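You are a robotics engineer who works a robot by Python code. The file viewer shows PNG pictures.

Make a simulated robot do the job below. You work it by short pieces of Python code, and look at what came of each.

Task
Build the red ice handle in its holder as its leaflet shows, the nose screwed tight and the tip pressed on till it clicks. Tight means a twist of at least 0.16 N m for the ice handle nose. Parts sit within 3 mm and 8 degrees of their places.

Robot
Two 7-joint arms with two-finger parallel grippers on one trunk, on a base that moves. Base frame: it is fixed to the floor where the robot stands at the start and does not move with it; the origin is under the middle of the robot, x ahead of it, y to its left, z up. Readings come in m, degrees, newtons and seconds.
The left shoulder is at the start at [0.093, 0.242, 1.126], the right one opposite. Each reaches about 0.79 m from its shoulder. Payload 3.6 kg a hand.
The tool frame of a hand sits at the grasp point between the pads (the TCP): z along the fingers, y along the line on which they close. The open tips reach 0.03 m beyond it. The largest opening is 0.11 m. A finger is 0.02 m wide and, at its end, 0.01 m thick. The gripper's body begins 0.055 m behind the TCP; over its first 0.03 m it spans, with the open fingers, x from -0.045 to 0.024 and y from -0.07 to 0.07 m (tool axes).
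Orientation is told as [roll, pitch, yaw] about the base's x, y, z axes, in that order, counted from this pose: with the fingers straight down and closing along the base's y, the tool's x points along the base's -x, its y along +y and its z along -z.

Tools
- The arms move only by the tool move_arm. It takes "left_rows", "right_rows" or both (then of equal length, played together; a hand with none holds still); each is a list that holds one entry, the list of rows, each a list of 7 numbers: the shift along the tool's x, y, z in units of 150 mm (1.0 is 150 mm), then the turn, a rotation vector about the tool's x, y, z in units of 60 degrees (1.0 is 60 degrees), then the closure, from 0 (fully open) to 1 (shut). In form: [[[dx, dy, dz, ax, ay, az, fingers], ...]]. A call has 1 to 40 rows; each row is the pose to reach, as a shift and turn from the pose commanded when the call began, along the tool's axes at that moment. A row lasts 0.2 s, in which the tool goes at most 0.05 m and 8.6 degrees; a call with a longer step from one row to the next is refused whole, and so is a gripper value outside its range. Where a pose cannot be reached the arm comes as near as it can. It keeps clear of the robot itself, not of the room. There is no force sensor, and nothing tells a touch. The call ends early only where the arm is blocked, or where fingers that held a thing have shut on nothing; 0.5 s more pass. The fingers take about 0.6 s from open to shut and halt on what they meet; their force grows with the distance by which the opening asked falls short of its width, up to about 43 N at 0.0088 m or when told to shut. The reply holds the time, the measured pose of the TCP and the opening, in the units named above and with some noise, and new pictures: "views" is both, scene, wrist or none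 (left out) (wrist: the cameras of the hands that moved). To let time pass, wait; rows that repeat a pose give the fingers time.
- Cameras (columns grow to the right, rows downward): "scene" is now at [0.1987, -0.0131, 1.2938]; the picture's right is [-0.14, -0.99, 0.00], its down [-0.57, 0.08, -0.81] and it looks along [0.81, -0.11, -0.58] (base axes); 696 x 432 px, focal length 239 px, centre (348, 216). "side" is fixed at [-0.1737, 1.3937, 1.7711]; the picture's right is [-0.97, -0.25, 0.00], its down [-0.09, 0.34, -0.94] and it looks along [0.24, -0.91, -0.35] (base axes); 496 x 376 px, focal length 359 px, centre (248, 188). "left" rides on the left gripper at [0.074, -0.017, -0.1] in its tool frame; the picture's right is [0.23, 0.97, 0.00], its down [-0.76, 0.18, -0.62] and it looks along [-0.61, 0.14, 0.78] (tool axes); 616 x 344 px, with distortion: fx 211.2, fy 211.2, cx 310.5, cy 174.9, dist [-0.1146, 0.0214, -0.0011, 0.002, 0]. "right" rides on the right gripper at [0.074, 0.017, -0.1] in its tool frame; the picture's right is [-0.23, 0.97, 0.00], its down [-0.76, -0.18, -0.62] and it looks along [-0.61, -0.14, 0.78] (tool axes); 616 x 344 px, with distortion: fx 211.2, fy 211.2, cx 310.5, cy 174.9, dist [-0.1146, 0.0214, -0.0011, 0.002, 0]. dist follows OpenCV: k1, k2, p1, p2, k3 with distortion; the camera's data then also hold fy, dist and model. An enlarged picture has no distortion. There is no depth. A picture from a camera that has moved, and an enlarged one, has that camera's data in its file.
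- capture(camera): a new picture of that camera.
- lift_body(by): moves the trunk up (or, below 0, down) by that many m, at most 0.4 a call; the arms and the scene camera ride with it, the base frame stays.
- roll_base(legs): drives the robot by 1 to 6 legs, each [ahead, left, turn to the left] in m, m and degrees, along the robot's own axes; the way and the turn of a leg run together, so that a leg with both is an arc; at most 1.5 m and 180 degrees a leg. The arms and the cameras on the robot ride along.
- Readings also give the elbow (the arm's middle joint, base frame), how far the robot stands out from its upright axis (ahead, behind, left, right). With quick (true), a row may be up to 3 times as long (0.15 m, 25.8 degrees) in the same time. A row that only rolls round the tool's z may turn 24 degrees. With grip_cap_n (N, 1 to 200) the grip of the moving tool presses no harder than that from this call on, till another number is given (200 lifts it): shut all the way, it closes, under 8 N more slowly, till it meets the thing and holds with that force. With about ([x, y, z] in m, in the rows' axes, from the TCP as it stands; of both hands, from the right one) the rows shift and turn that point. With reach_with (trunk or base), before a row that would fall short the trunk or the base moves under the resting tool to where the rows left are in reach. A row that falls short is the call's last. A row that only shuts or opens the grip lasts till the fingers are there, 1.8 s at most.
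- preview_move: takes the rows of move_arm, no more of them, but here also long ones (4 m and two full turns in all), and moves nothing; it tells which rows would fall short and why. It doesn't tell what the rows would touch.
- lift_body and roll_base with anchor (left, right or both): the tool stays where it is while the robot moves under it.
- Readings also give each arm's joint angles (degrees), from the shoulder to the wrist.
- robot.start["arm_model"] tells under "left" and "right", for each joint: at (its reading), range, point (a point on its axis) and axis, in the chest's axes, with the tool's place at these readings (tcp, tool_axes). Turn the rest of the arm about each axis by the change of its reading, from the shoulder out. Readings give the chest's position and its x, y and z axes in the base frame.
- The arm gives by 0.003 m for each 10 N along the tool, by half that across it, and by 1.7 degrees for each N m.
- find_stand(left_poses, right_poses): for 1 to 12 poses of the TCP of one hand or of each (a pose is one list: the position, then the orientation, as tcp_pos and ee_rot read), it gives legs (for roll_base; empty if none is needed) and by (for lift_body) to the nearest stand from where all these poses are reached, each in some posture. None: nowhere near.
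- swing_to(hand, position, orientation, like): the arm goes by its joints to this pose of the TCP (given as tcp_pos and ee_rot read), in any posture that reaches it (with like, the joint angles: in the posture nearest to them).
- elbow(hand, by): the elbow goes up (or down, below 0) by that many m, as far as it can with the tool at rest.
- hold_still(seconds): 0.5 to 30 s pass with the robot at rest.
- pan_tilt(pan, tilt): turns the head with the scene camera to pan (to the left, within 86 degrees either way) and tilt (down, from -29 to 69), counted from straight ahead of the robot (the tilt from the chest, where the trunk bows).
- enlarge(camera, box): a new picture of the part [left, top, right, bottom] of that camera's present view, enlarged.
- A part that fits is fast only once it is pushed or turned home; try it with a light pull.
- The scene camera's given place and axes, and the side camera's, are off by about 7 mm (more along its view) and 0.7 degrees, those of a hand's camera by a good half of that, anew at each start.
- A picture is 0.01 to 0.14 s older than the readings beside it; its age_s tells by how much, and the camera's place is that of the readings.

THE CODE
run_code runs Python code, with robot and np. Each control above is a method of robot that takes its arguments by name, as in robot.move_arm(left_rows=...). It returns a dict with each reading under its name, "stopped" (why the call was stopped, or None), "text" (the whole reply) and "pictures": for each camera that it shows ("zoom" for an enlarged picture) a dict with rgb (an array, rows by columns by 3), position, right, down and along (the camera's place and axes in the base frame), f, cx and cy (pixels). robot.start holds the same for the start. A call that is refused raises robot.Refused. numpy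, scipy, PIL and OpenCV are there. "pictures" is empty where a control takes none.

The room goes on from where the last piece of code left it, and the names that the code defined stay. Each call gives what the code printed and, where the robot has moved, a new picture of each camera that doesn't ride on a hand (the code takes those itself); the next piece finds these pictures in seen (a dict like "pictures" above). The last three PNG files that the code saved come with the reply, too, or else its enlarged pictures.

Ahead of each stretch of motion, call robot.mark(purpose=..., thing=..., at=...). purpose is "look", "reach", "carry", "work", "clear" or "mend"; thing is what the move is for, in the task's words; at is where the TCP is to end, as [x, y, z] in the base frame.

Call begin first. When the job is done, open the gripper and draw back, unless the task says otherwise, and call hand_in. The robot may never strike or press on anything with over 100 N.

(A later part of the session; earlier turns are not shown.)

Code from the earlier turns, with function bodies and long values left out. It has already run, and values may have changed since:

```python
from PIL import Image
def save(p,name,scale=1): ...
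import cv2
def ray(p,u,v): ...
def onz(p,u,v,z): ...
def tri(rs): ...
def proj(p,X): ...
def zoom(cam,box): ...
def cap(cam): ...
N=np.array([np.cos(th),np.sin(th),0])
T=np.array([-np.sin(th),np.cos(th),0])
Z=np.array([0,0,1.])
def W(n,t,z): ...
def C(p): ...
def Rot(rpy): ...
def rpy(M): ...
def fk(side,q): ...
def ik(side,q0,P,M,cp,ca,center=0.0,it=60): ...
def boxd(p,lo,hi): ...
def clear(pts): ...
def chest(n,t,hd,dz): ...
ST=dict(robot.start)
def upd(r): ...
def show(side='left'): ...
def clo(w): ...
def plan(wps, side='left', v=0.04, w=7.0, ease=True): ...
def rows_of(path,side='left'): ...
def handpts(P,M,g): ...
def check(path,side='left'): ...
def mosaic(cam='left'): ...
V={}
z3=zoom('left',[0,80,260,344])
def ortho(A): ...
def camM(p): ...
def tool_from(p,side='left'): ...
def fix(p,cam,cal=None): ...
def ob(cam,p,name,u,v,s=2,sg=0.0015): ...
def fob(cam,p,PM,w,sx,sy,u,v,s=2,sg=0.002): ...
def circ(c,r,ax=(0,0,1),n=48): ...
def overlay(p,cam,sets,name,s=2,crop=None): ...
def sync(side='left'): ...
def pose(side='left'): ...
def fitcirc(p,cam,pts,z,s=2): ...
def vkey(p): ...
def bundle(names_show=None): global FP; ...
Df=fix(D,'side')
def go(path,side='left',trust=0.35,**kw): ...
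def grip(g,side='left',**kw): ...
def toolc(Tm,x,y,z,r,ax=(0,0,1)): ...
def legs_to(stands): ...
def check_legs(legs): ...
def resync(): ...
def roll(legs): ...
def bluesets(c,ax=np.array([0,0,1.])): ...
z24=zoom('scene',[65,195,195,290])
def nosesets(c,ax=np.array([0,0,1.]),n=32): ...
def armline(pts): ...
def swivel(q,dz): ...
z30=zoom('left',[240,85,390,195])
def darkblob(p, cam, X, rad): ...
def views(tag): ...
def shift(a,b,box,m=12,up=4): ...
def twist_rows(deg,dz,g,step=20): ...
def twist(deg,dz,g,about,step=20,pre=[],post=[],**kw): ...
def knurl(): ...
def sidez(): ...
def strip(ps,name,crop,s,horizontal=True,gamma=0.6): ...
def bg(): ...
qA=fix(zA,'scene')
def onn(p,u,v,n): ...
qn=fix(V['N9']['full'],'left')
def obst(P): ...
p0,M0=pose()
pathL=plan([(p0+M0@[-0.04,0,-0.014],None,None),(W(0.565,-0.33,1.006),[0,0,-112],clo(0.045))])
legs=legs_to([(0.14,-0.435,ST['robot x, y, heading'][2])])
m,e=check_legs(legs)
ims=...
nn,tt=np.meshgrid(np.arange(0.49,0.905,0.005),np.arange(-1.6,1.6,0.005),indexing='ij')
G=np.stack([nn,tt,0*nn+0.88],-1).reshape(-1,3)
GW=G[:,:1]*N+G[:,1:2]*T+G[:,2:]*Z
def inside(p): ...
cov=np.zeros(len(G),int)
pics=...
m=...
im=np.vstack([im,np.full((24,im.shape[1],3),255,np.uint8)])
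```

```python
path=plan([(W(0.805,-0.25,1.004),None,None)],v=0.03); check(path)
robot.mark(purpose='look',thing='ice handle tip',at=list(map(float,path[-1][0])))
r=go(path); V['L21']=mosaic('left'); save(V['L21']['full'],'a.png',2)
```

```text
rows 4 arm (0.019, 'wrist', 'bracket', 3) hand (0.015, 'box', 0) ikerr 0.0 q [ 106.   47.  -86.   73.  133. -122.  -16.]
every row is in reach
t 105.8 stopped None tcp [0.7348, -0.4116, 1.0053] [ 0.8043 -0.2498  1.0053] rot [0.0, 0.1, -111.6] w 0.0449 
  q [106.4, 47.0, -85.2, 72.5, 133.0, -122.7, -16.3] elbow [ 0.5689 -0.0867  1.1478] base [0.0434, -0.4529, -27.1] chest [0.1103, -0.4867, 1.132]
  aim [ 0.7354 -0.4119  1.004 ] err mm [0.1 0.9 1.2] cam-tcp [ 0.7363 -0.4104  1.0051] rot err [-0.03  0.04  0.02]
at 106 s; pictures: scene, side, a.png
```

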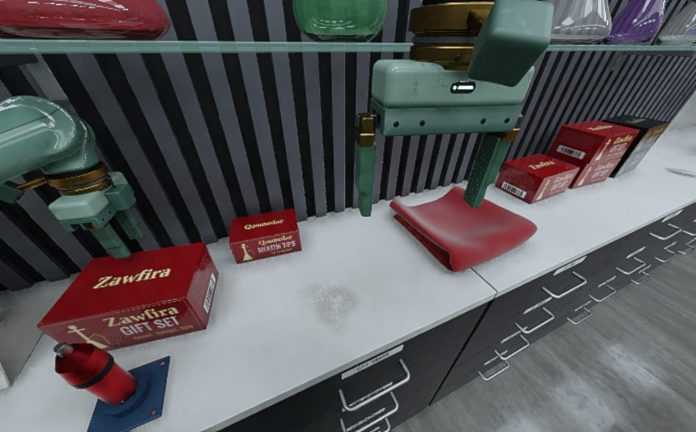

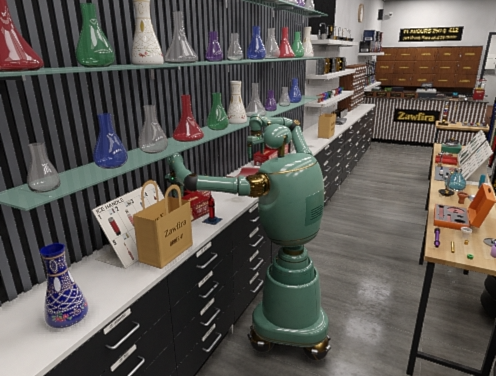

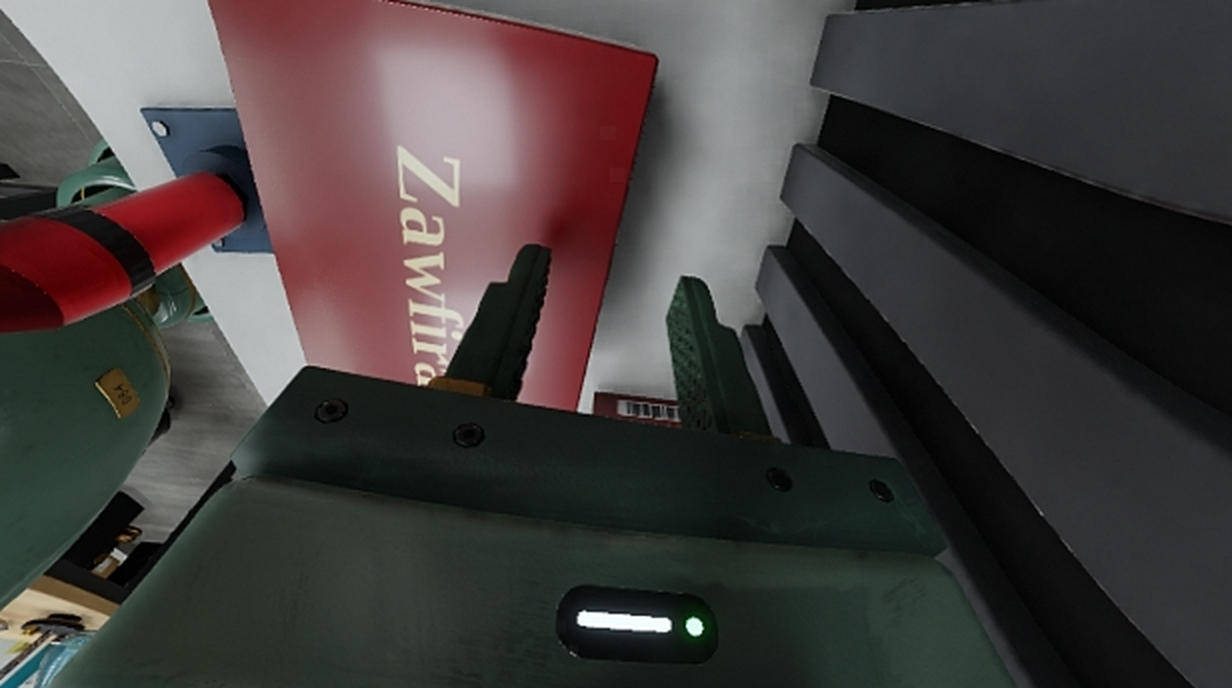

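```python
q12=fix(V['L12']['full'],'left'); print('hot plate',C(onz(q12,1170/2,295/2,0.86)),C(onz(q12,1025/2,425/2,0.86)))
print('side border',[C(onz(Df,0,v,0.87)) for v in(305,340,375)])
t1=[zoom('side',b) for b in([215,145,290,202],[255,110,330,167],[300,85,385,149],[0,280,110,376])]
Image.fromarray(np.vstack([np.hstack([t1[0]['rgb'],t1[1]['rgb']]),np.hstack([t1[2]['rgb'],t1[3]['rgb']])])).resize((1488,1128),Image.LANCZOS).save('a.png')
save(zoom('scene',[370,90,696,290]),'b.png',2); save(cap('right'),'c.png',2)
```

```text
hot plate [0.5432 0.9816 0.86  ] [0.7218 0.9893 0.86  ]
side border [array([0.9088, 0.7481, 0.87  ]), array([0.7234, 0.8572, 0.87  ]), array([0.5785, 0.9425, 0.87  ])]
at 106 s; pictures: a.png, b.png, c.png
```

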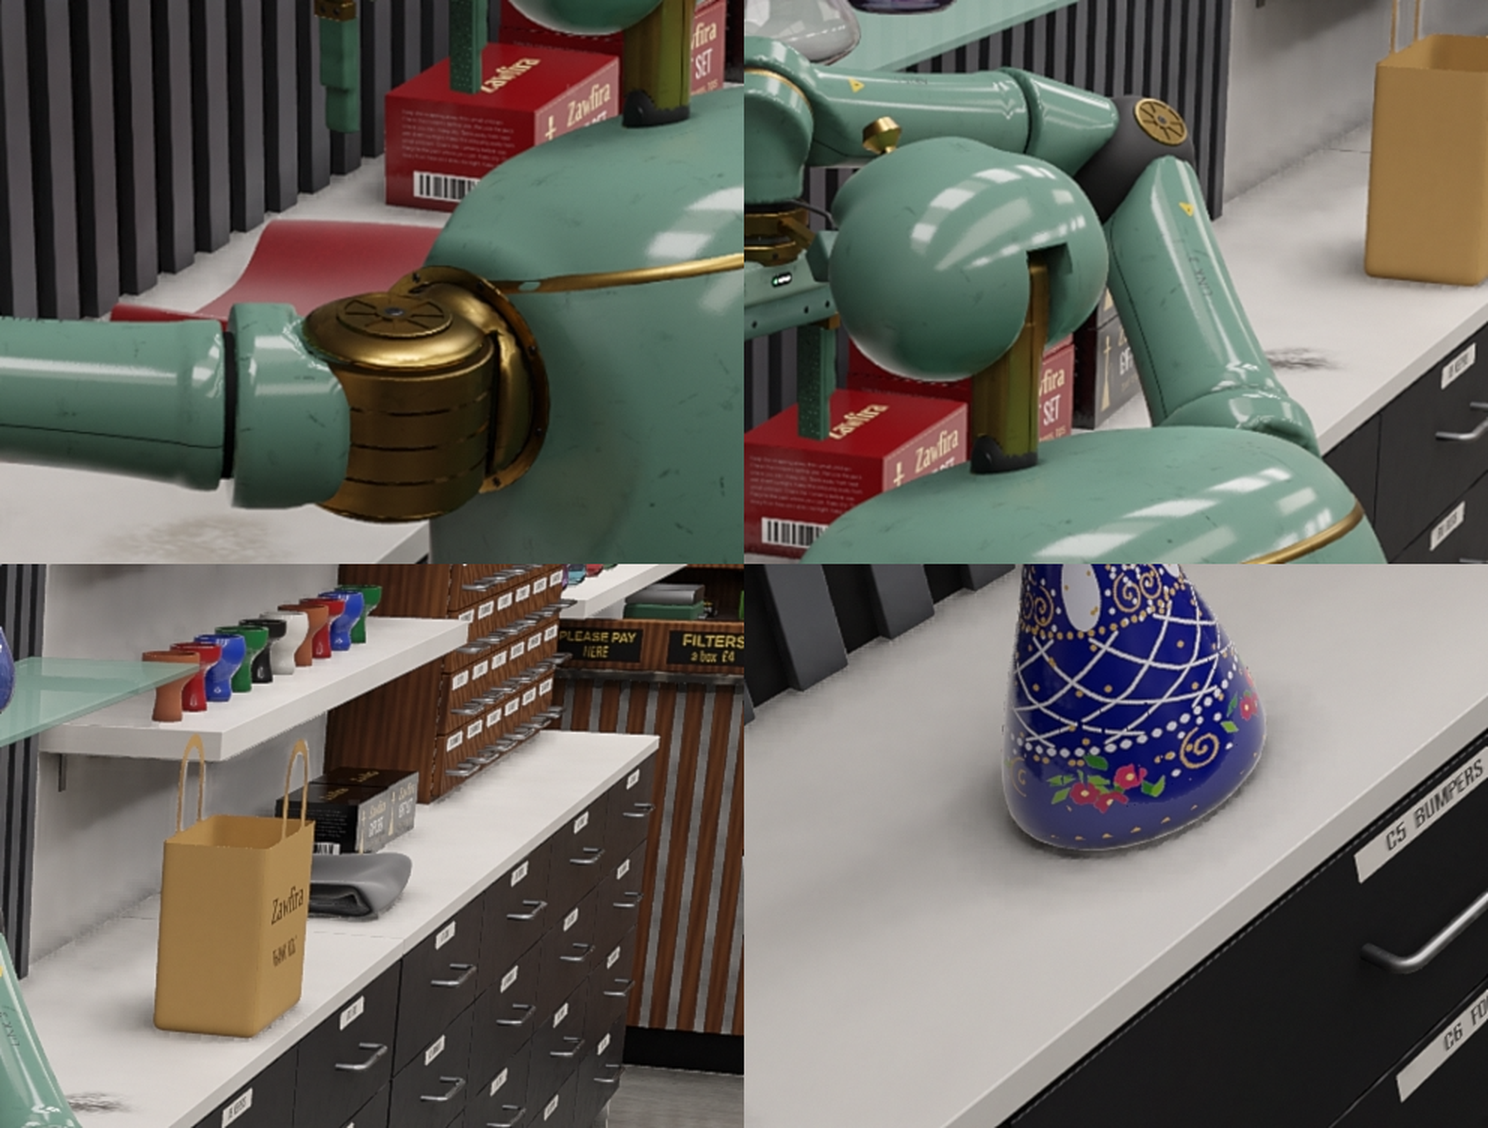

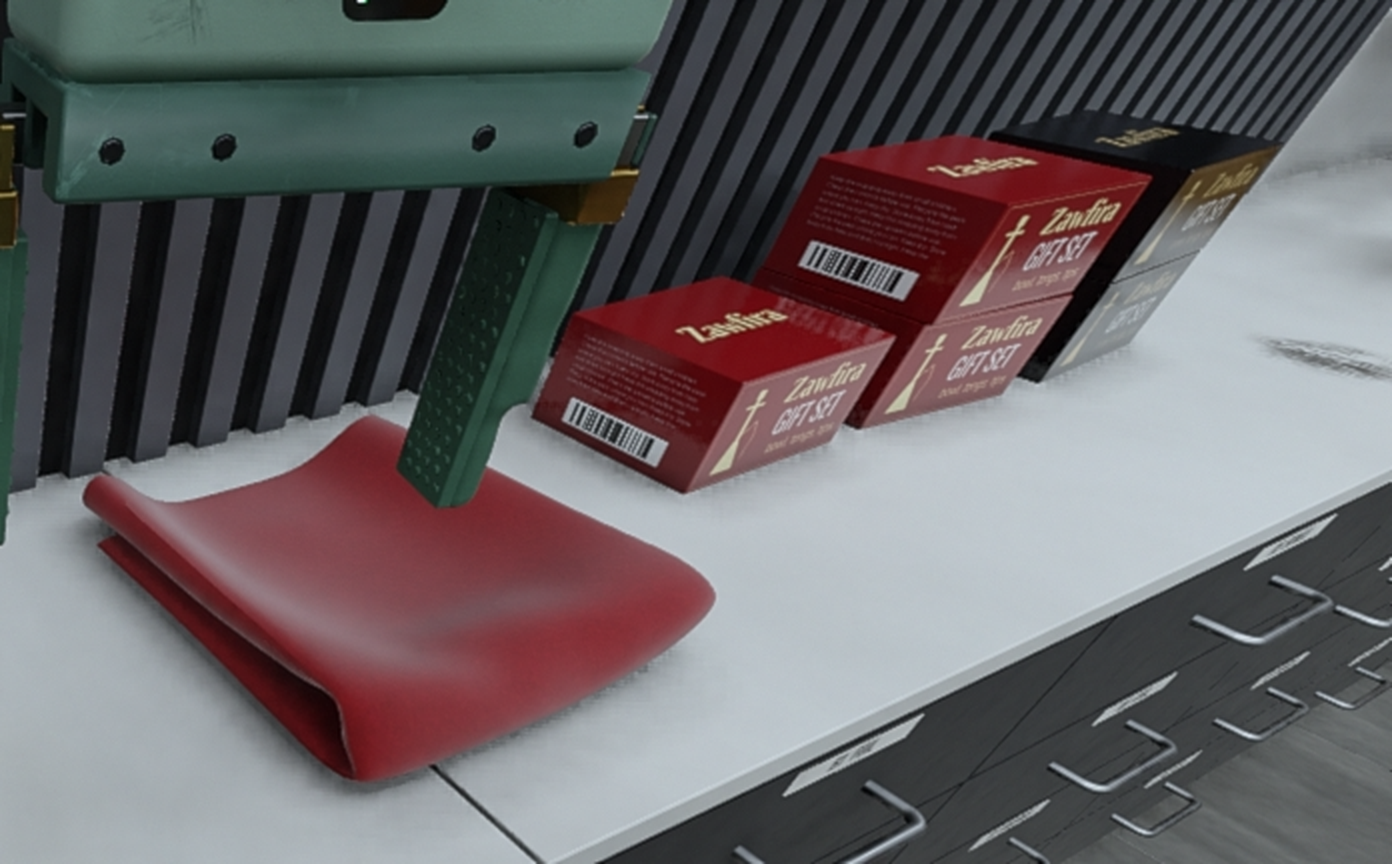

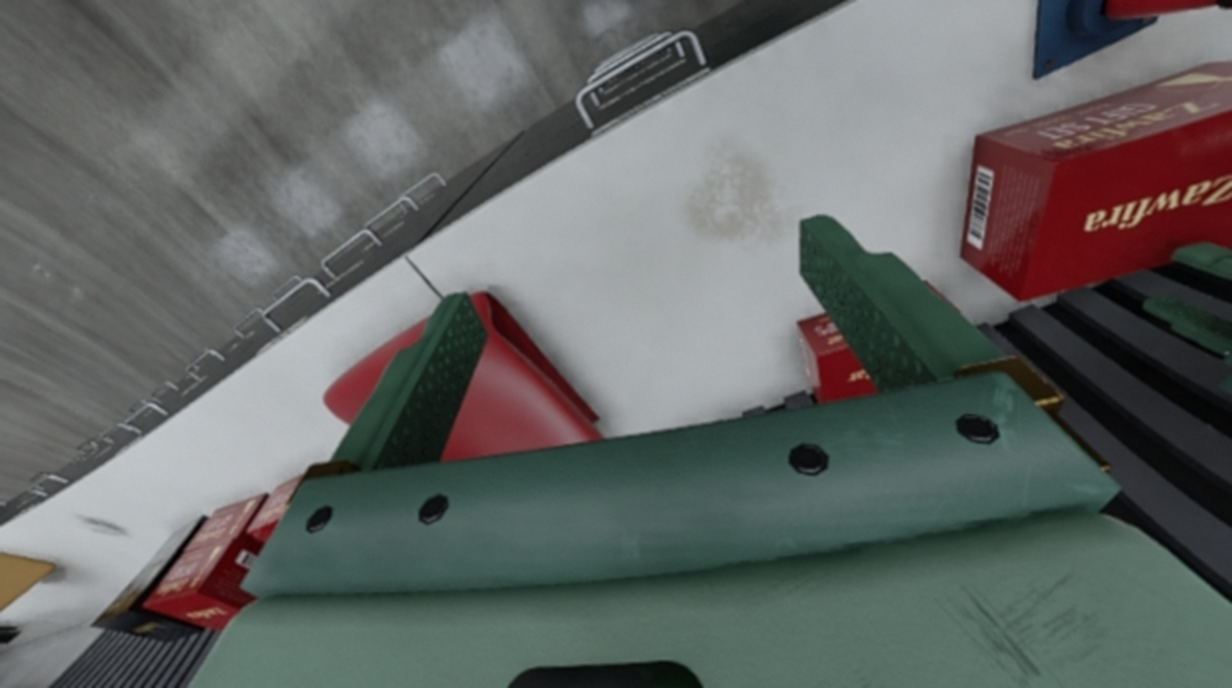

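```python
nn,tt=np.meshgrid(np.arange(0.49,0.905,0.004),np.arange(-0.7,1.3,0.004),indexing='ij'); G=np.stack([nn,tt,0*nn+0.88],-1).reshape(-1,3); GW=G[:,:1]*N+G[:,1:2]*T+G[:,2:]*Z
def inside(p):
    a=np.radians(9.5); d=p-[0.6475,-0.353,0]; u=d[:,0]*np.cos(a)-d[:,1]*np.sin(a); v=d[:,0]*np.sin(a)+d[:,1]*np.cos(a); n,t_,z=p.T
    m=(u>0)&(u<0.139)&(v>0)&(v<0.2)&(z<0.959)
    m|=(n>0.515)&(n<0.655)&(t_>0.02)&(t_<0.272)&(z<1.10); m|=(n>0.785)&(n<0.89)&(t_>-0.58)&(t_<-0.42)&(z<0.925)
    m|=(t_>-0.08)&(t_<0.343)&(z<1.125)&(np.abs(n-0.672-(z-0.86)*0.57)<0.008)
    m|=(t_>0.05)&(t_<0.22)&(z<1.1)&(np.abs(n-0.85+(z-0.86)*0.2)<0.008)
    m|=(np.hypot(n-0.633,t_-0.667)<np.interp(z,[0.86,0.89,0.95,1.05,1.145,1.146],[0.075,0.085,0.068,0.036,0.04,0]))
    m|=(n>0.545)&(n<0.85)&(t_>0.985)&(t_<1.25)&(z<0.95)
    return m
def covmap(pics):
    cov=np.zeros(len(G),int)
    for q,k in pics:
        c=GW-q['position']; ok=(c@q['along'])>0.45*np.linalg.norm(c,axis=1); uv=proj(q,GW); h,w=q['rgb'].shape[:2]
        ok&=(uv[:,0]>0)&(uv[:,0]<w)&(uv[:,1]>0)&(uv[:,1]<h)
        if k in'LNR':
            m=np.zeros((h,w),np.uint8); poly=[np.array([(25,344),(115,230),(150,183),(450,228),(475,275),(510,344)]),np.array([(210,190),(255,120),(275,122),(255,200)]),np.array([(345,215),(335,160),(345,138),(360,140),(400,222)])]
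            if k=='R': poly=[np.array([(0,344),(120,295),(150,238),(510,180),(560,250),(616,290),(616,344)])]
            for pl in poly: cv2.fillPoly(m,[pl],1)
            i=np.where(ok)[0]; ok[i]=m[uv[i,1].astype(int),uv[i,0].astype(int)]==0
        cc=C(q['position']); i=np.where(ok)[0]; d=cc-G[i]; Ld=np.linalg.norm(d,axis=1,keepdims=True); d/=Ld; hid=np.zeros(len(i),bool)
        for s_ in np.arange(0,0.7,0.007): hid|=inside(G[i]+d*np.minimum(s_,Ld))
        cov[i[~hid]]+=1
    return cov
ex=dict(V['L12']['full']); ex.update({k:z30[k] for k in('position','right','down','along')})
pics=[(fix(v['full'],{'L':'left','N':'left','R':'right','S':'scene'}[k[0]]),k[0]) for k,v in V.items() if 'full' in v]+[(Df,'D'),(fix(cap('scene'),'scene'),'S'),(fix(z24,'scene'),'S'),(qA,'S'),(fix(ex,'left'),'L')]
cov=covmap(pics)
def covimg(cov,name):
    im=np.clip(cov,0,3).reshape(nn.shape)*50+(cov>0).reshape(nn.shape)*100; im=np.stack([im]*3,-1).astype(np.uint8); im[inside(G).reshape(nn.shape)]=(200,60,60)
    im=cv2.resize(im[::-1,::-1],None,fx=3,fy=3,interpolation=0); im=np.vstack([im,np.full((24,im.shape[1],3),255,np.uint8)])
    for t_ in np.arange(-0.6,1.3,0.1): cv2.putText(im,'|%.1f'%t_,(int((1.3-t_)*750),im.shape[0]-8),0,0.45,(0,0,0),1)
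    Image.fromarray(im).save(name)
covimg(cov,'c.png')
save(V['L11']['full'],'a.png',2)
ims=[V['L9']['full']['rgb'][0:172,0:250],V['N5']['full']['rgb'][120:292,0:250]]
Image.fromarray((255*(np.hstack(ims)/255.)**0.5).astype(np.uint8)).resize((1500,516),Image.LANCZOS).save('b.png')
```

```text
at 106 s; pictures: c.png, a.png, b.png
```

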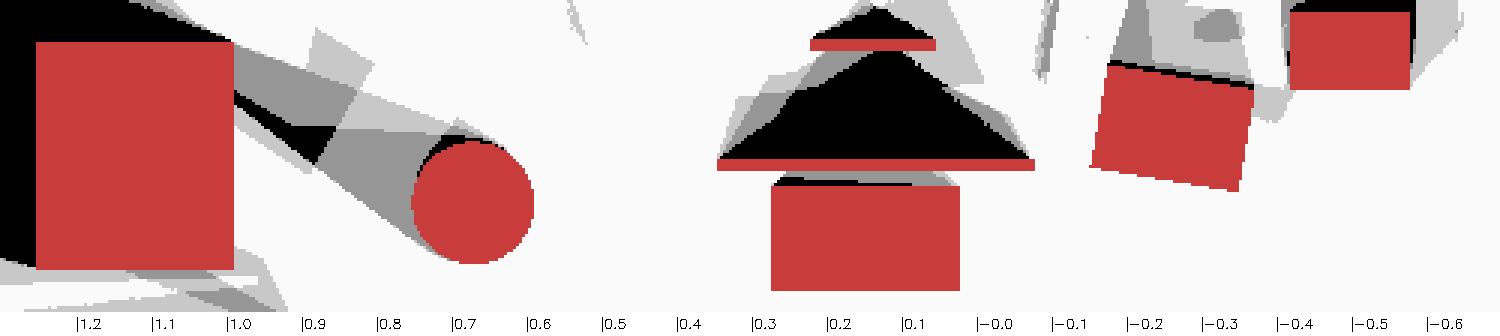

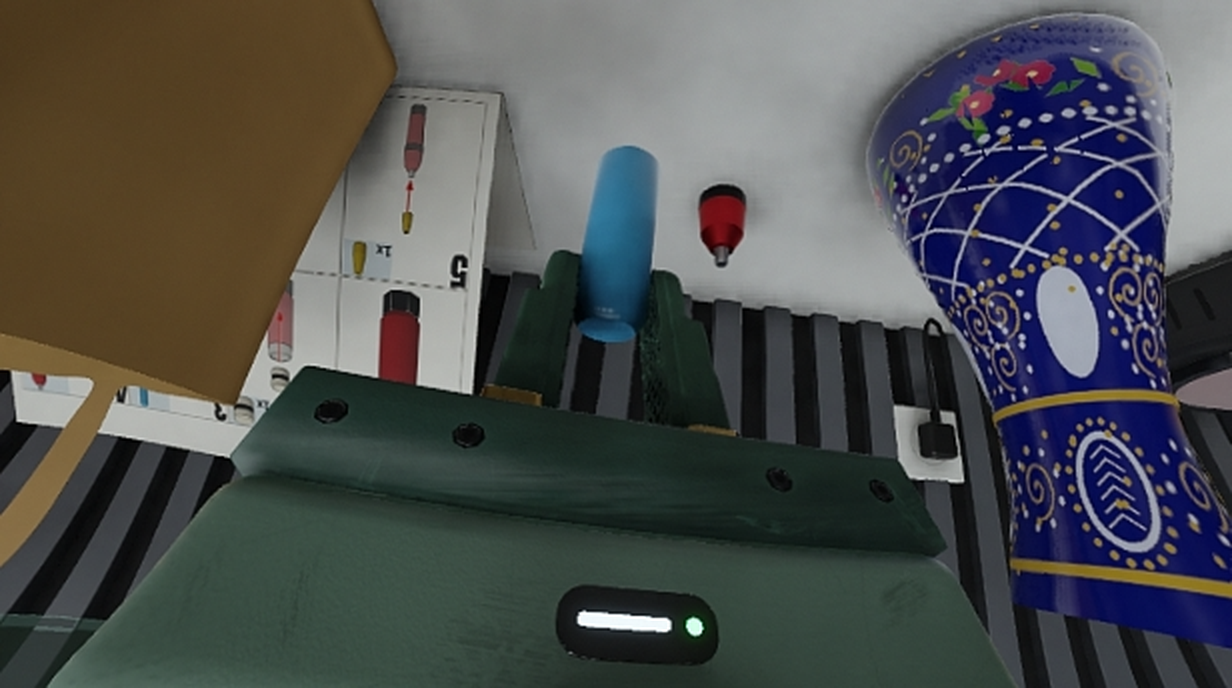

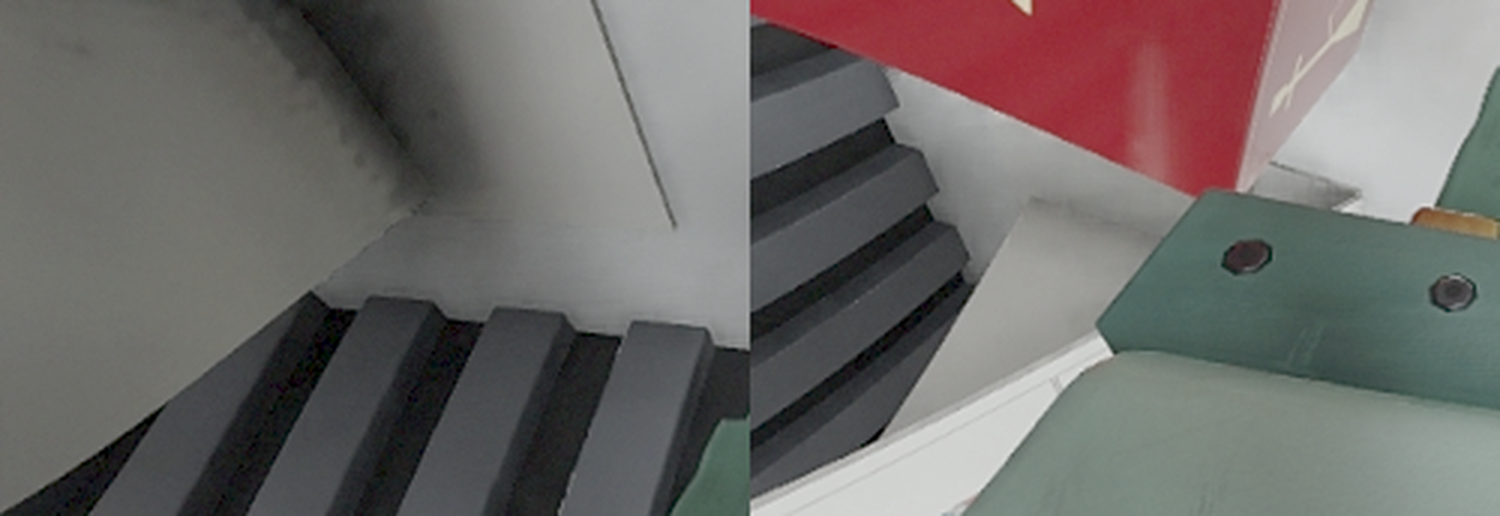

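```python
_ob=obst
def obst(P):
    o=_ob(P); p=np.stack([P@N,P@T,P[:,2]],1); o['hot']=boxd(p,[0.53,0.975,0.8],[0.87,1.3,0.965]); return o
path=plan([(W(0.72,-0.205,1.008),[0,0,-62],None),(W(0.63,-0.165,1.02),[0,0,-14],None)],w=8); check(path)
robot.mark(purpose='look',thing='ice handle tip',at=list(map(float,W(0.41,0.87,1.02))))
r=go(path)
legs=legs_to([(-0.08,-0.38,-27.1),(-0.07,0.60,-27.1)]); m,e=check_legs(legs)
if m>0.012:
    r=roll(legs); r=upd(robot.pan_tilt(pan=35,tilt=38)); V['L22']=mosaic('left'); save(V['L22']['full'],'a.png',2); V['S22']=dict(full=cap('scene')); save(V['S22']['full'],'b.png',2)
```

```text
rows 14 arm (0.006, 'upper', 'handles', 10) hand (0.015, 'box', 0) ikerr 0.0 q [ 129.   81. -104.  119.  143. -123.   95.]
every row is in reach
t 109.2 stopped None tcp [0.5811, -0.2923, 1.0207] [ 0.6292 -0.1651  1.0207] rot [-0.1, -0.2, -14.0] w 0.0449 
  q [127.4, 80.8, -102.0, 119.6, 143.0, -123.6, 95.5] elbow [0.4384 0.0512 1.1559] base [0.0434, -0.4529, -27.1] chest [0.1103, -0.4867, 1.132]
  aim [ 0.5819 -0.2924  1.02  ] err mm [0.  0.3 0.2] cam-tcp [ 0.5828 -0.2919  1.0198] rot err [-0.11 -0.23  0.07]
[[-0.22319762139231372, -0.0043132301910727465, 0.0], [-0.24563969216100315, 0.948768223348067, 0.0]] {'left arm': (0.021, 'upper', 'handles'), 'left hand': (0.043, 'handles'), 'right arm': (0.125, 'wrist', 'shelf'), 'right hand': (0.117, 'shelf')} left tcp ends [0.4226 0.8689 1.0207]
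t 117.2 stopped None tcp [0.5919, 0.7566, 1.0207] [0.4217 0.8631 1.0207] rot [0.1, -0.1, -13.8] w 0.0449 
  q [127.4, 80.7, -102.1, 119.6, 143.3, -123.9, 95.7] elbow [0.2321 1.079  1.1571] base [0.0574, 0.5914, -27.0] chest [0.1205, 0.5603, 1.1318]
  base nt [ -0.0668   0.5904 -27.    ]
at 119 s; pictures: scene, side, a.png, b.png
```

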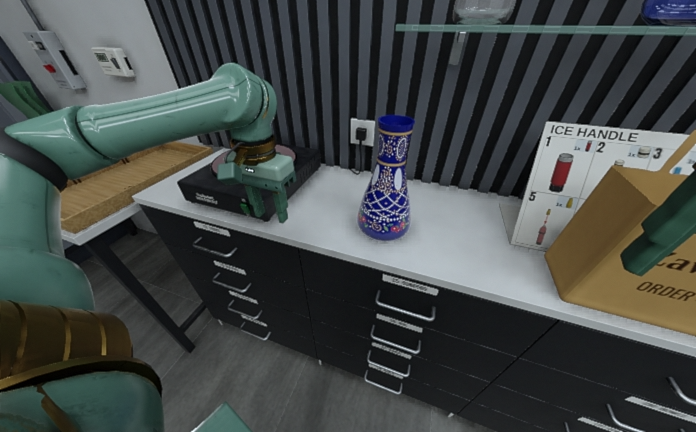

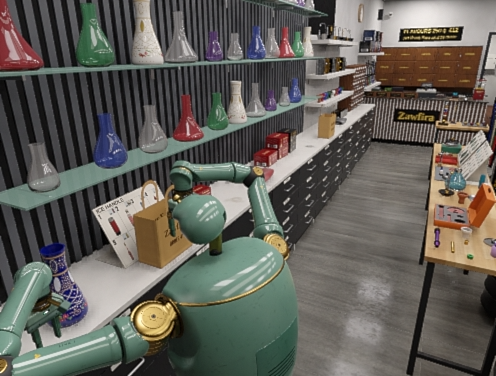

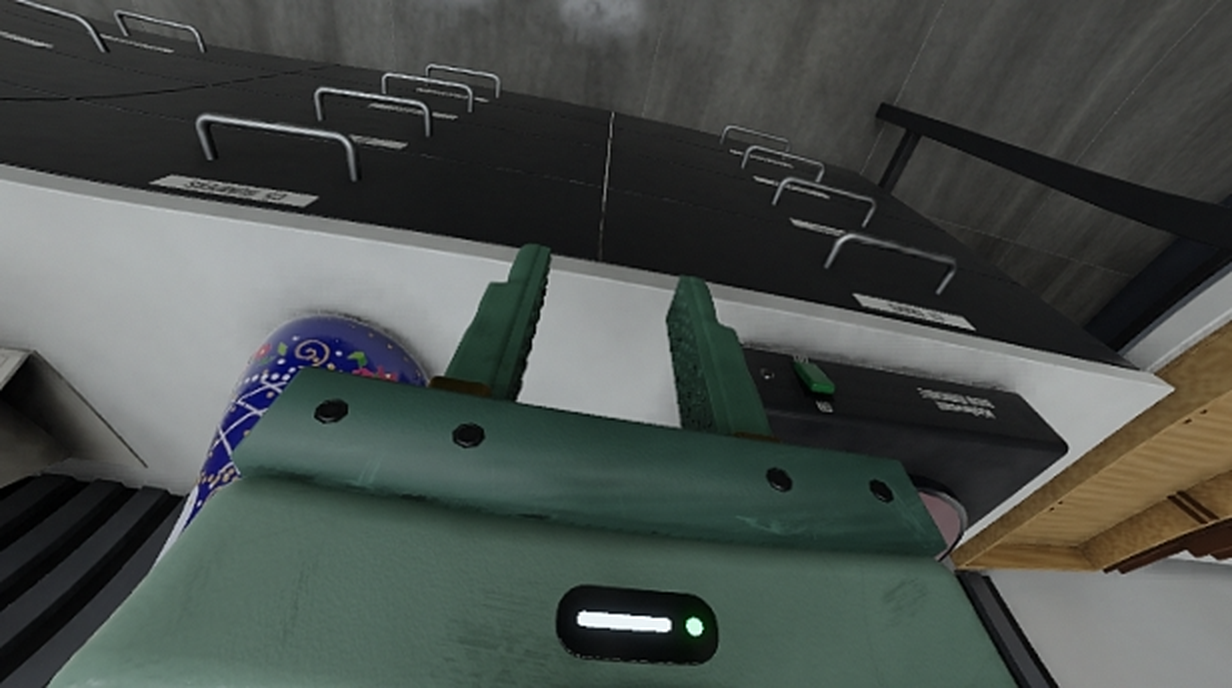

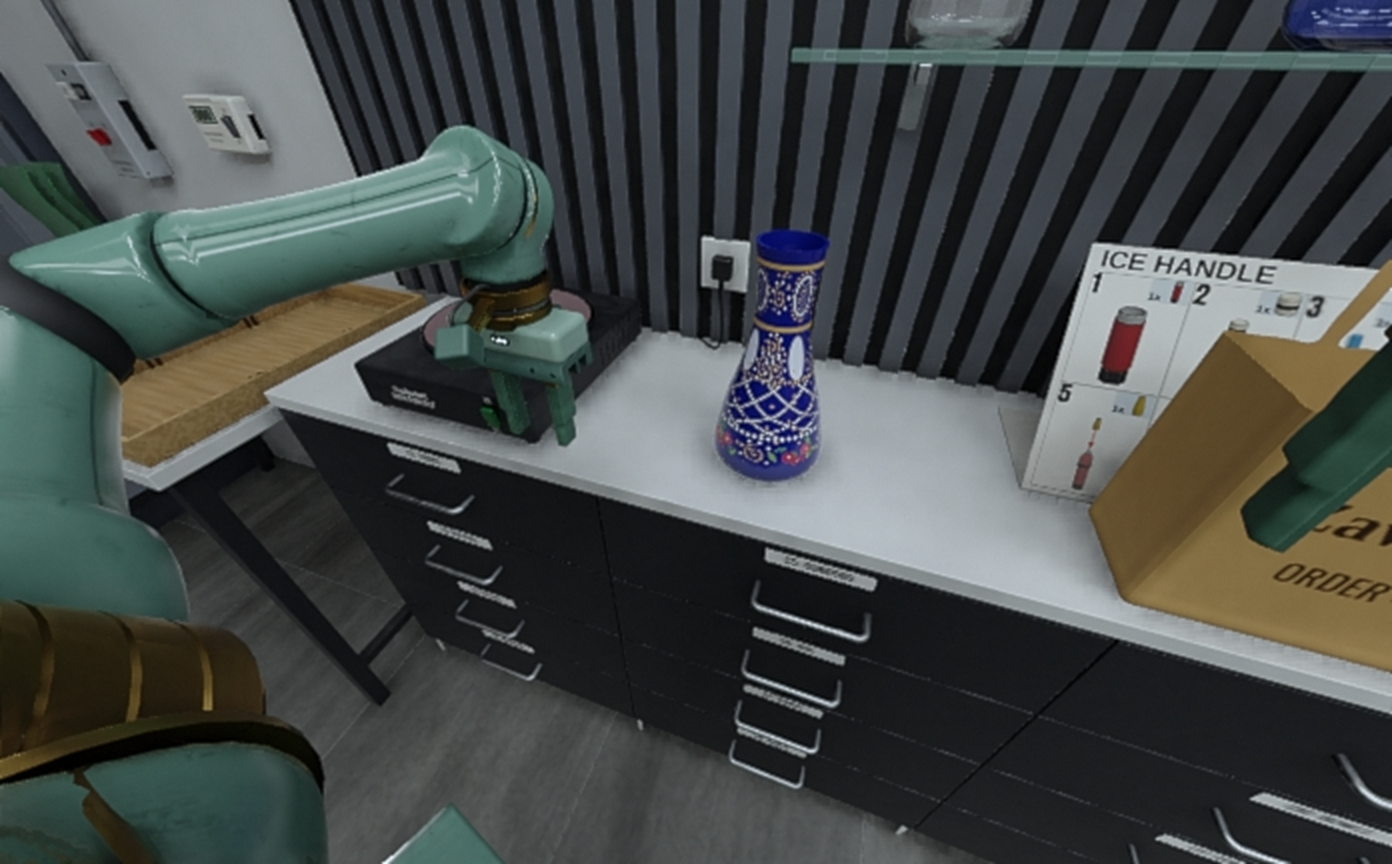

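```python
save(zoom('scene',[40,125,240,255]),'a.png',2); save(zoom('scene',[470,110,696,290]),'b.png',2); V['R4']=mosaic('right'); save(V['R4']['full'],'c.png',2)
```

```text
at 119 s; pictures: a.png, b.png, c.png
```

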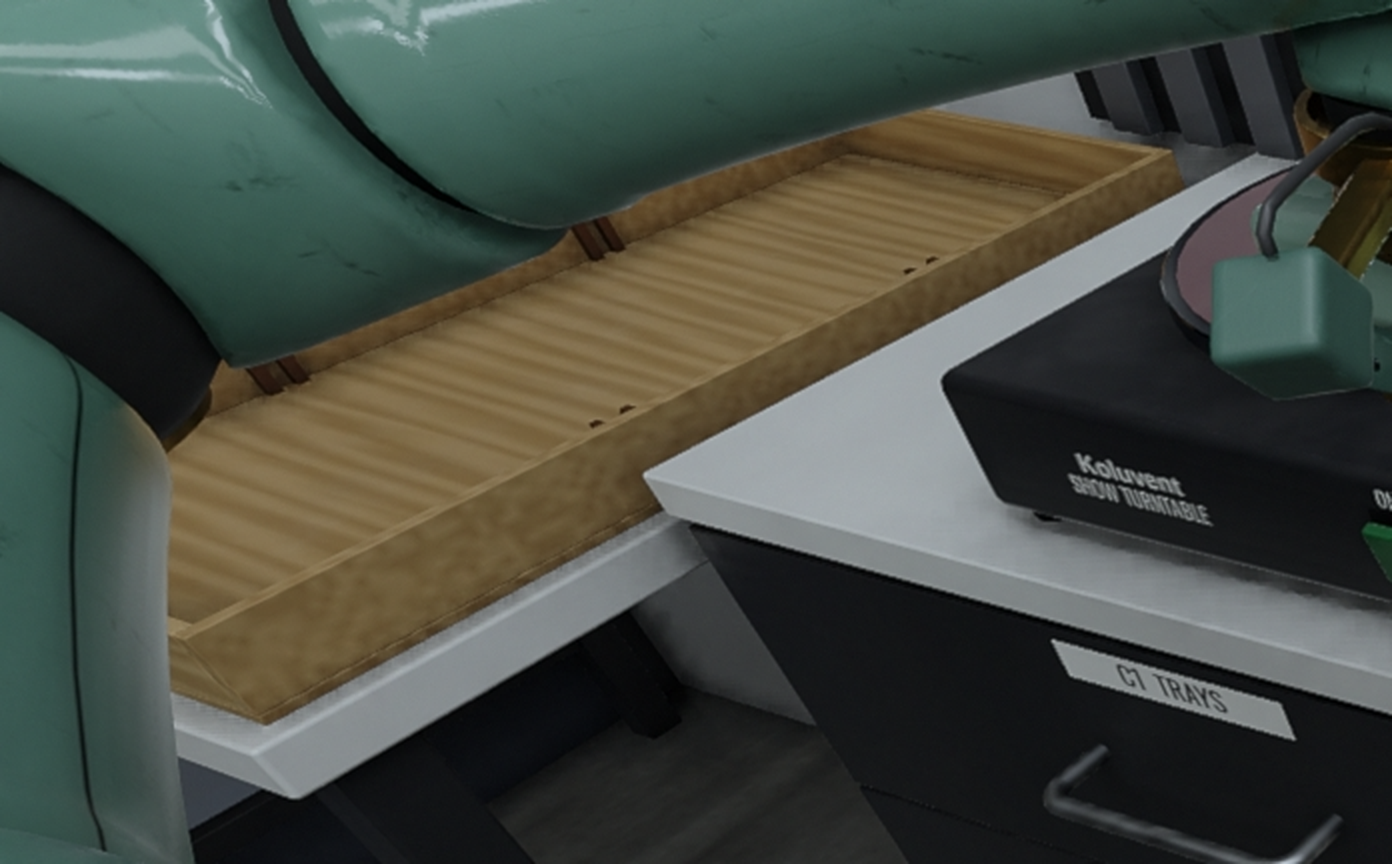

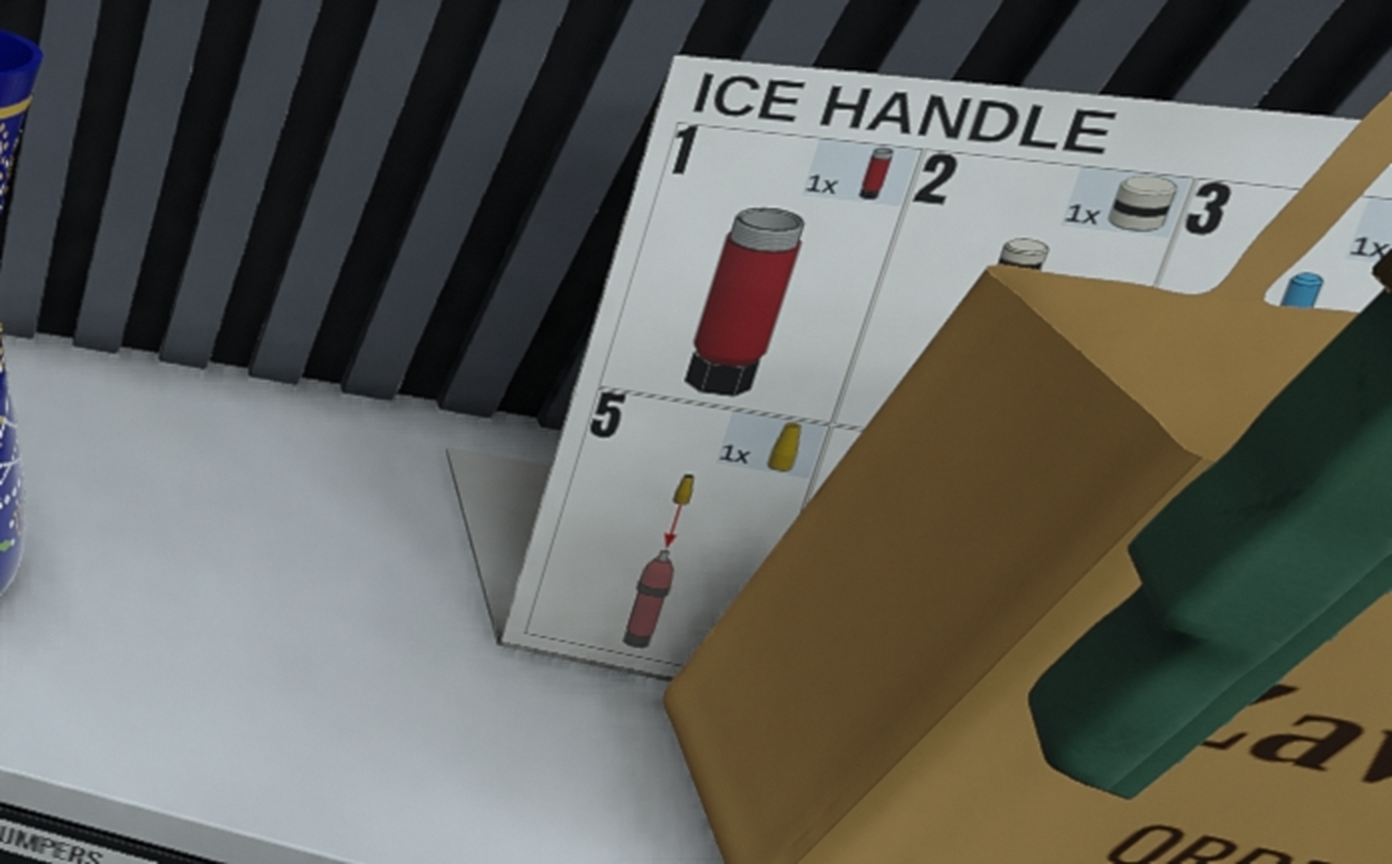

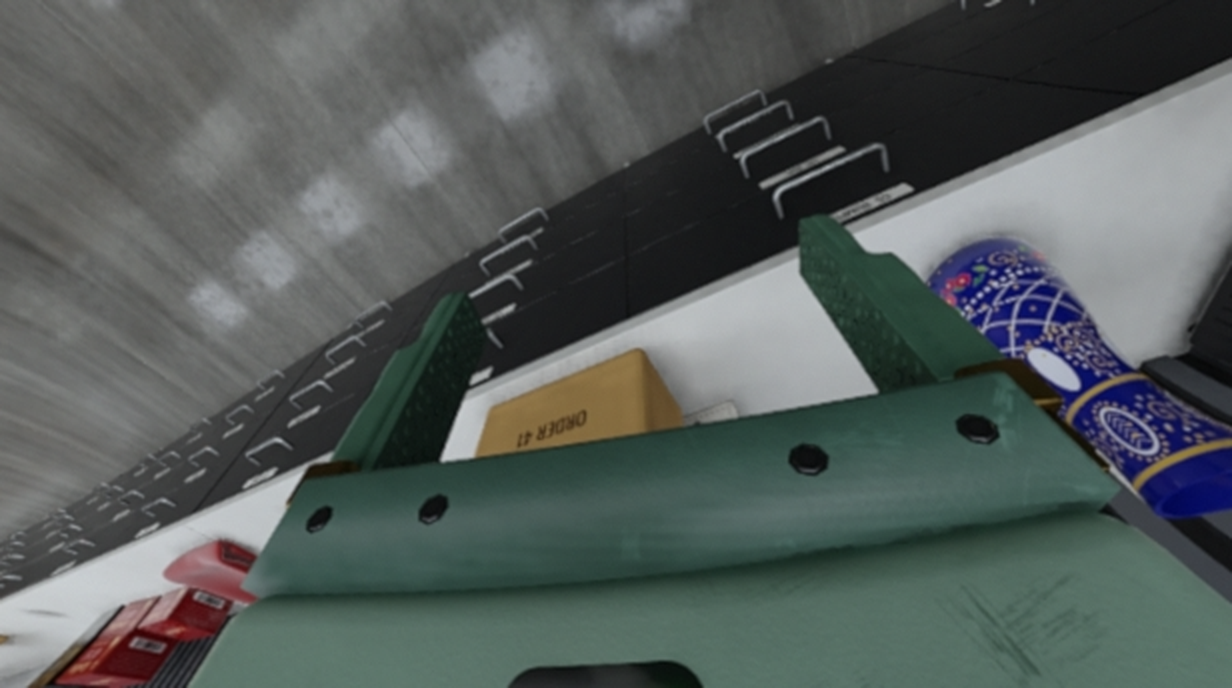

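```python
t1=[zoom('side',b) for b in([425,95,496,149],[425,135,496,189],[425,165,496,219],[425,215,496,269])]
Image.fromarray(np.vstack([np.hstack([t1[0]['rgb'],t1[1]['rgb']]),np.hstack([t1[2]['rgb'],t1[3]['rgb']])])).resize((1488,1128),Image.LANCZOS).save('a.png')
z=zoom('left',[0,160,130,260]); Image.fromarray((255*(z['rgb']/255.)**0.55).astype(np.uint8)).resize((1232,692),Image.LANCZOS).save('b.png')
save(zoom('left',[440,150,616,300]),'c.png',2)
```

```text
at 119 s; pictures: a.png, b.png, c.png
```

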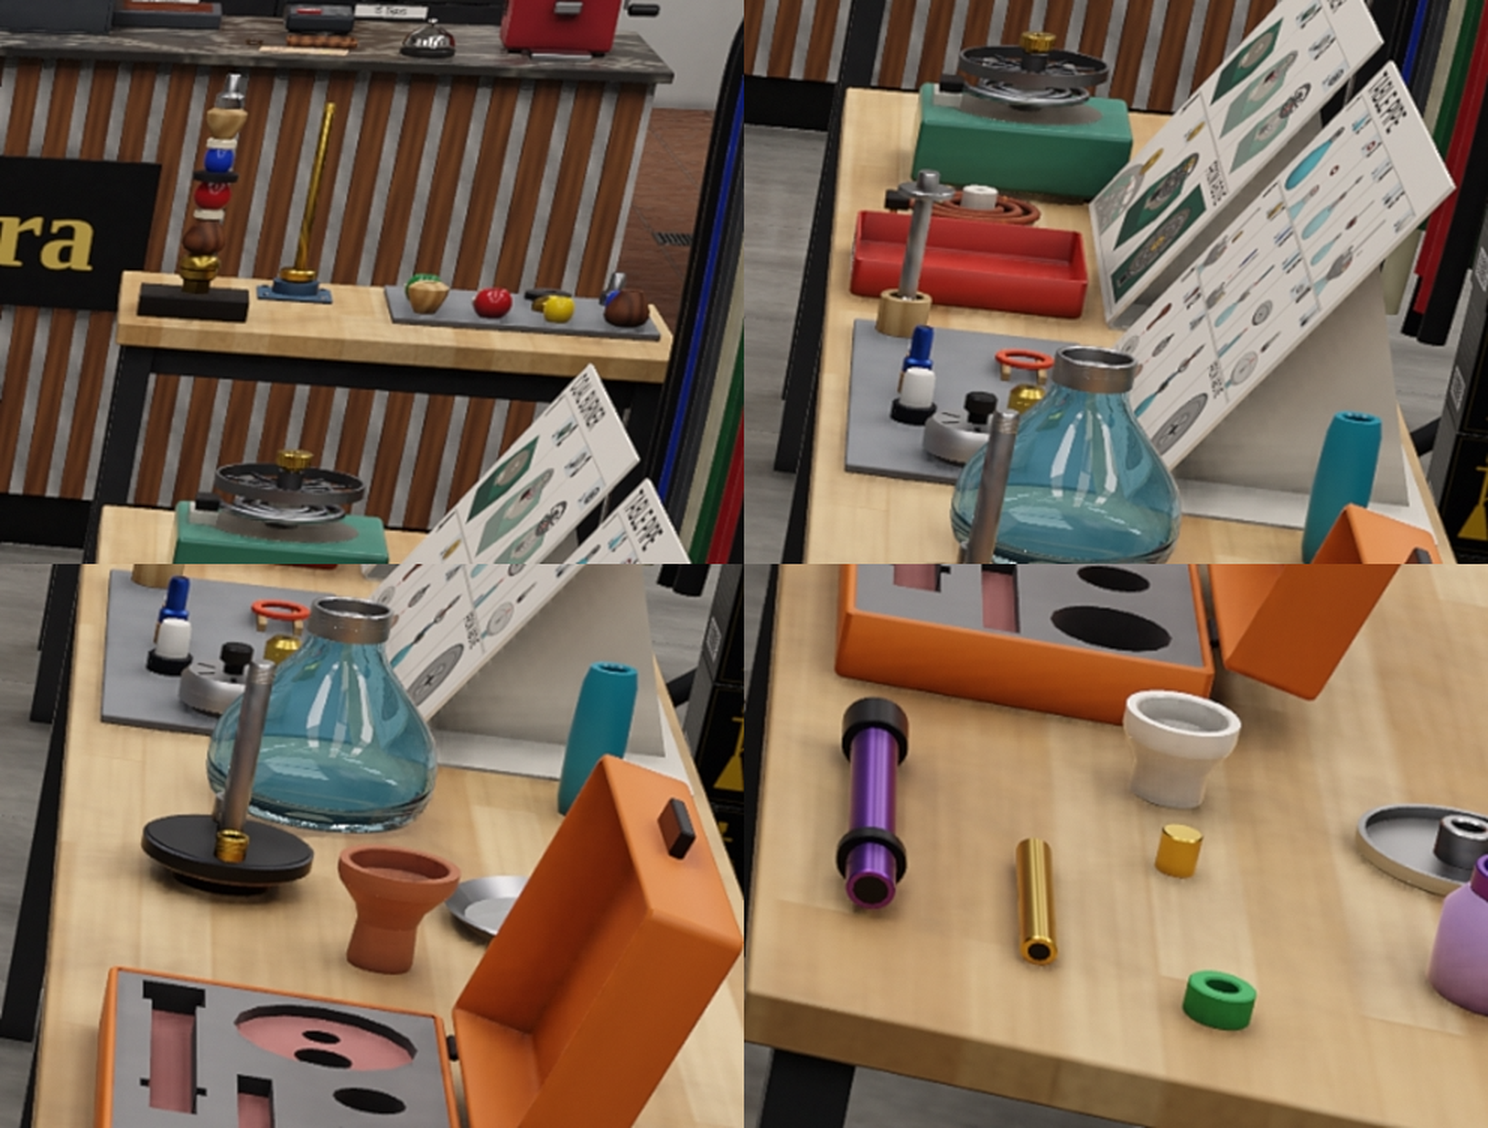

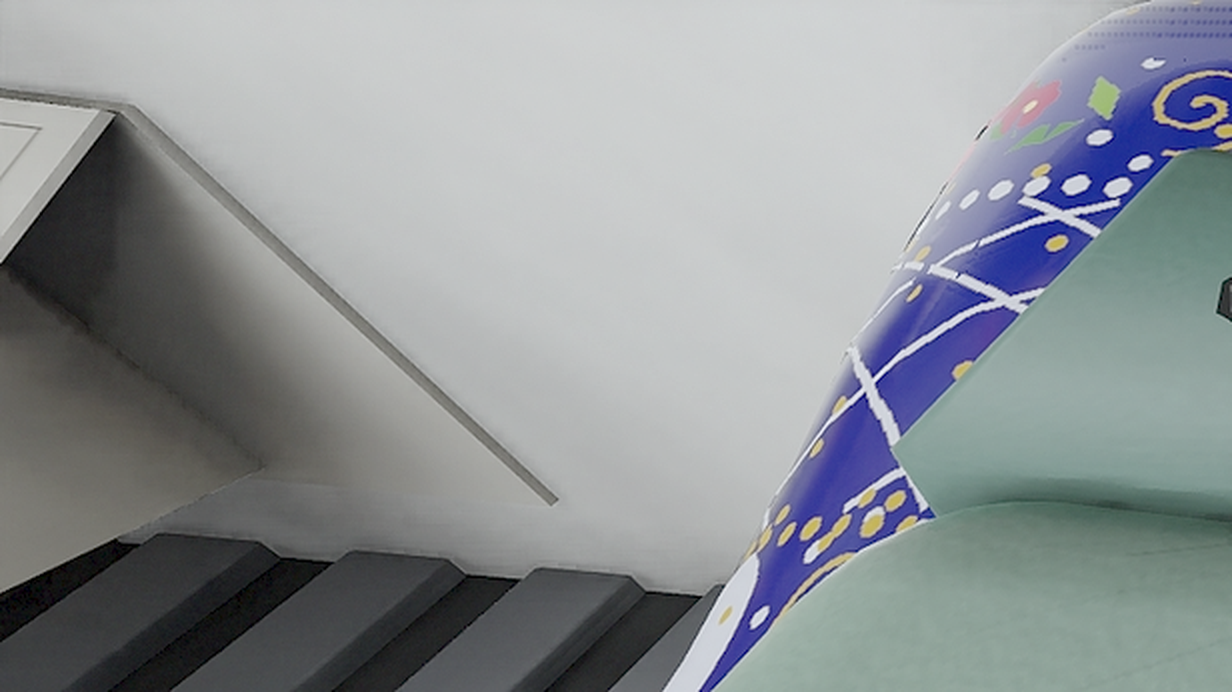

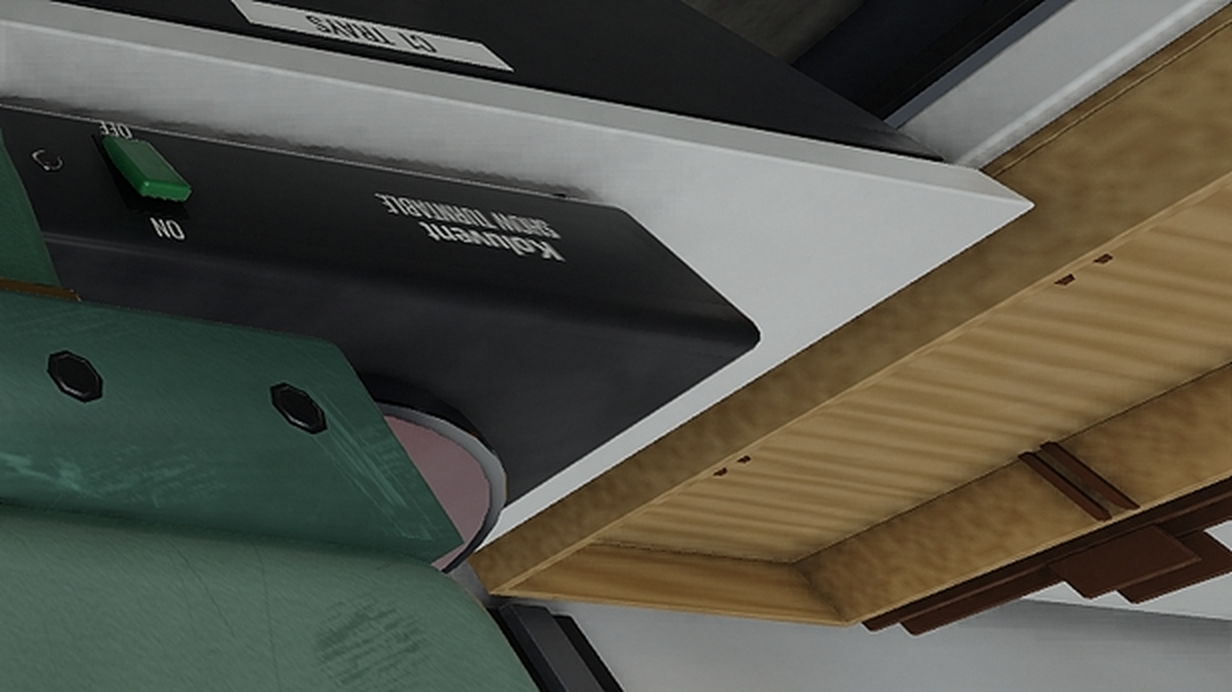

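```python
t1=[zoom('side',b) for b in([235,125,306,179],[280,105,351,159],[320,85,391,139],[385,70,470,134])]
Image.fromarray(np.vstack([np.hstack([t1[0]['rgb'],t1[1]['rgb']]),np.hstack([t1[2]['rgb'],t1[3]['rgb']])])).resize((1488,1128),Image.LANCZOS).save('a.png')
def yellow(p,minA=3):
    h=cv2.cvtColor(p['rgb'],cv2.COLOR_RGB2HSV); m=((h[...,0]>=22)&(h[...,0]<=32)&(h[...,1]>150)&(h[...,2]>80)).astype(np.uint8)
    n,l,s,c=cv2.connectedComponentsWithStats(cv2.dilate(m,np.ones((5,5))))
    return [(c[i],int(m[l==i].sum())) for i in range(1,n) if m[l==i].sum()>=minA]
print(cv2.cvtColor(z3['rgb'],cv2.COLOR_RGB2HSV)[156,160])
crops=[]
allp=[(k,v['full']) for k,v in V.items() if 'full' in v]+[(k+'t',p) for k,v in V.items() for p in v.get('tiles',[])]
sd=[('D%d,%d'%(x,y),zoom('side',[x,y,x+124,y+94])) for x in(0,124,248,372) for y in(0,94,188,282)]
for k,p in allp+sd:
    for c,a in sorted(yellow(p),key=lambda x:-x[1])[:6]:
        im=Image.fromarray(p['rgb']).crop((int(c[0])-24,int(c[1])-24,int(c[0])+24,int(c[1])+24)).resize((96,96),Image.LANCZOS); im=np.array(im); cv2.putText(im,k,(1,10),0,0.35,(0,255,0),1); crops.append(im)
print(len(crops)); crops=crops[:180]; crops+=[np.zeros((96,96,3),np.uint8)]*(-len(crops)%15)
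Image.fromarray(np.vstack([np.hstack(crops[i:i+15]) for i in range(0,len(crops),15)])).save('b.png')
```

```text
[ 24 204 109]
183
at 119 s; pictures: a.png, b.png
```

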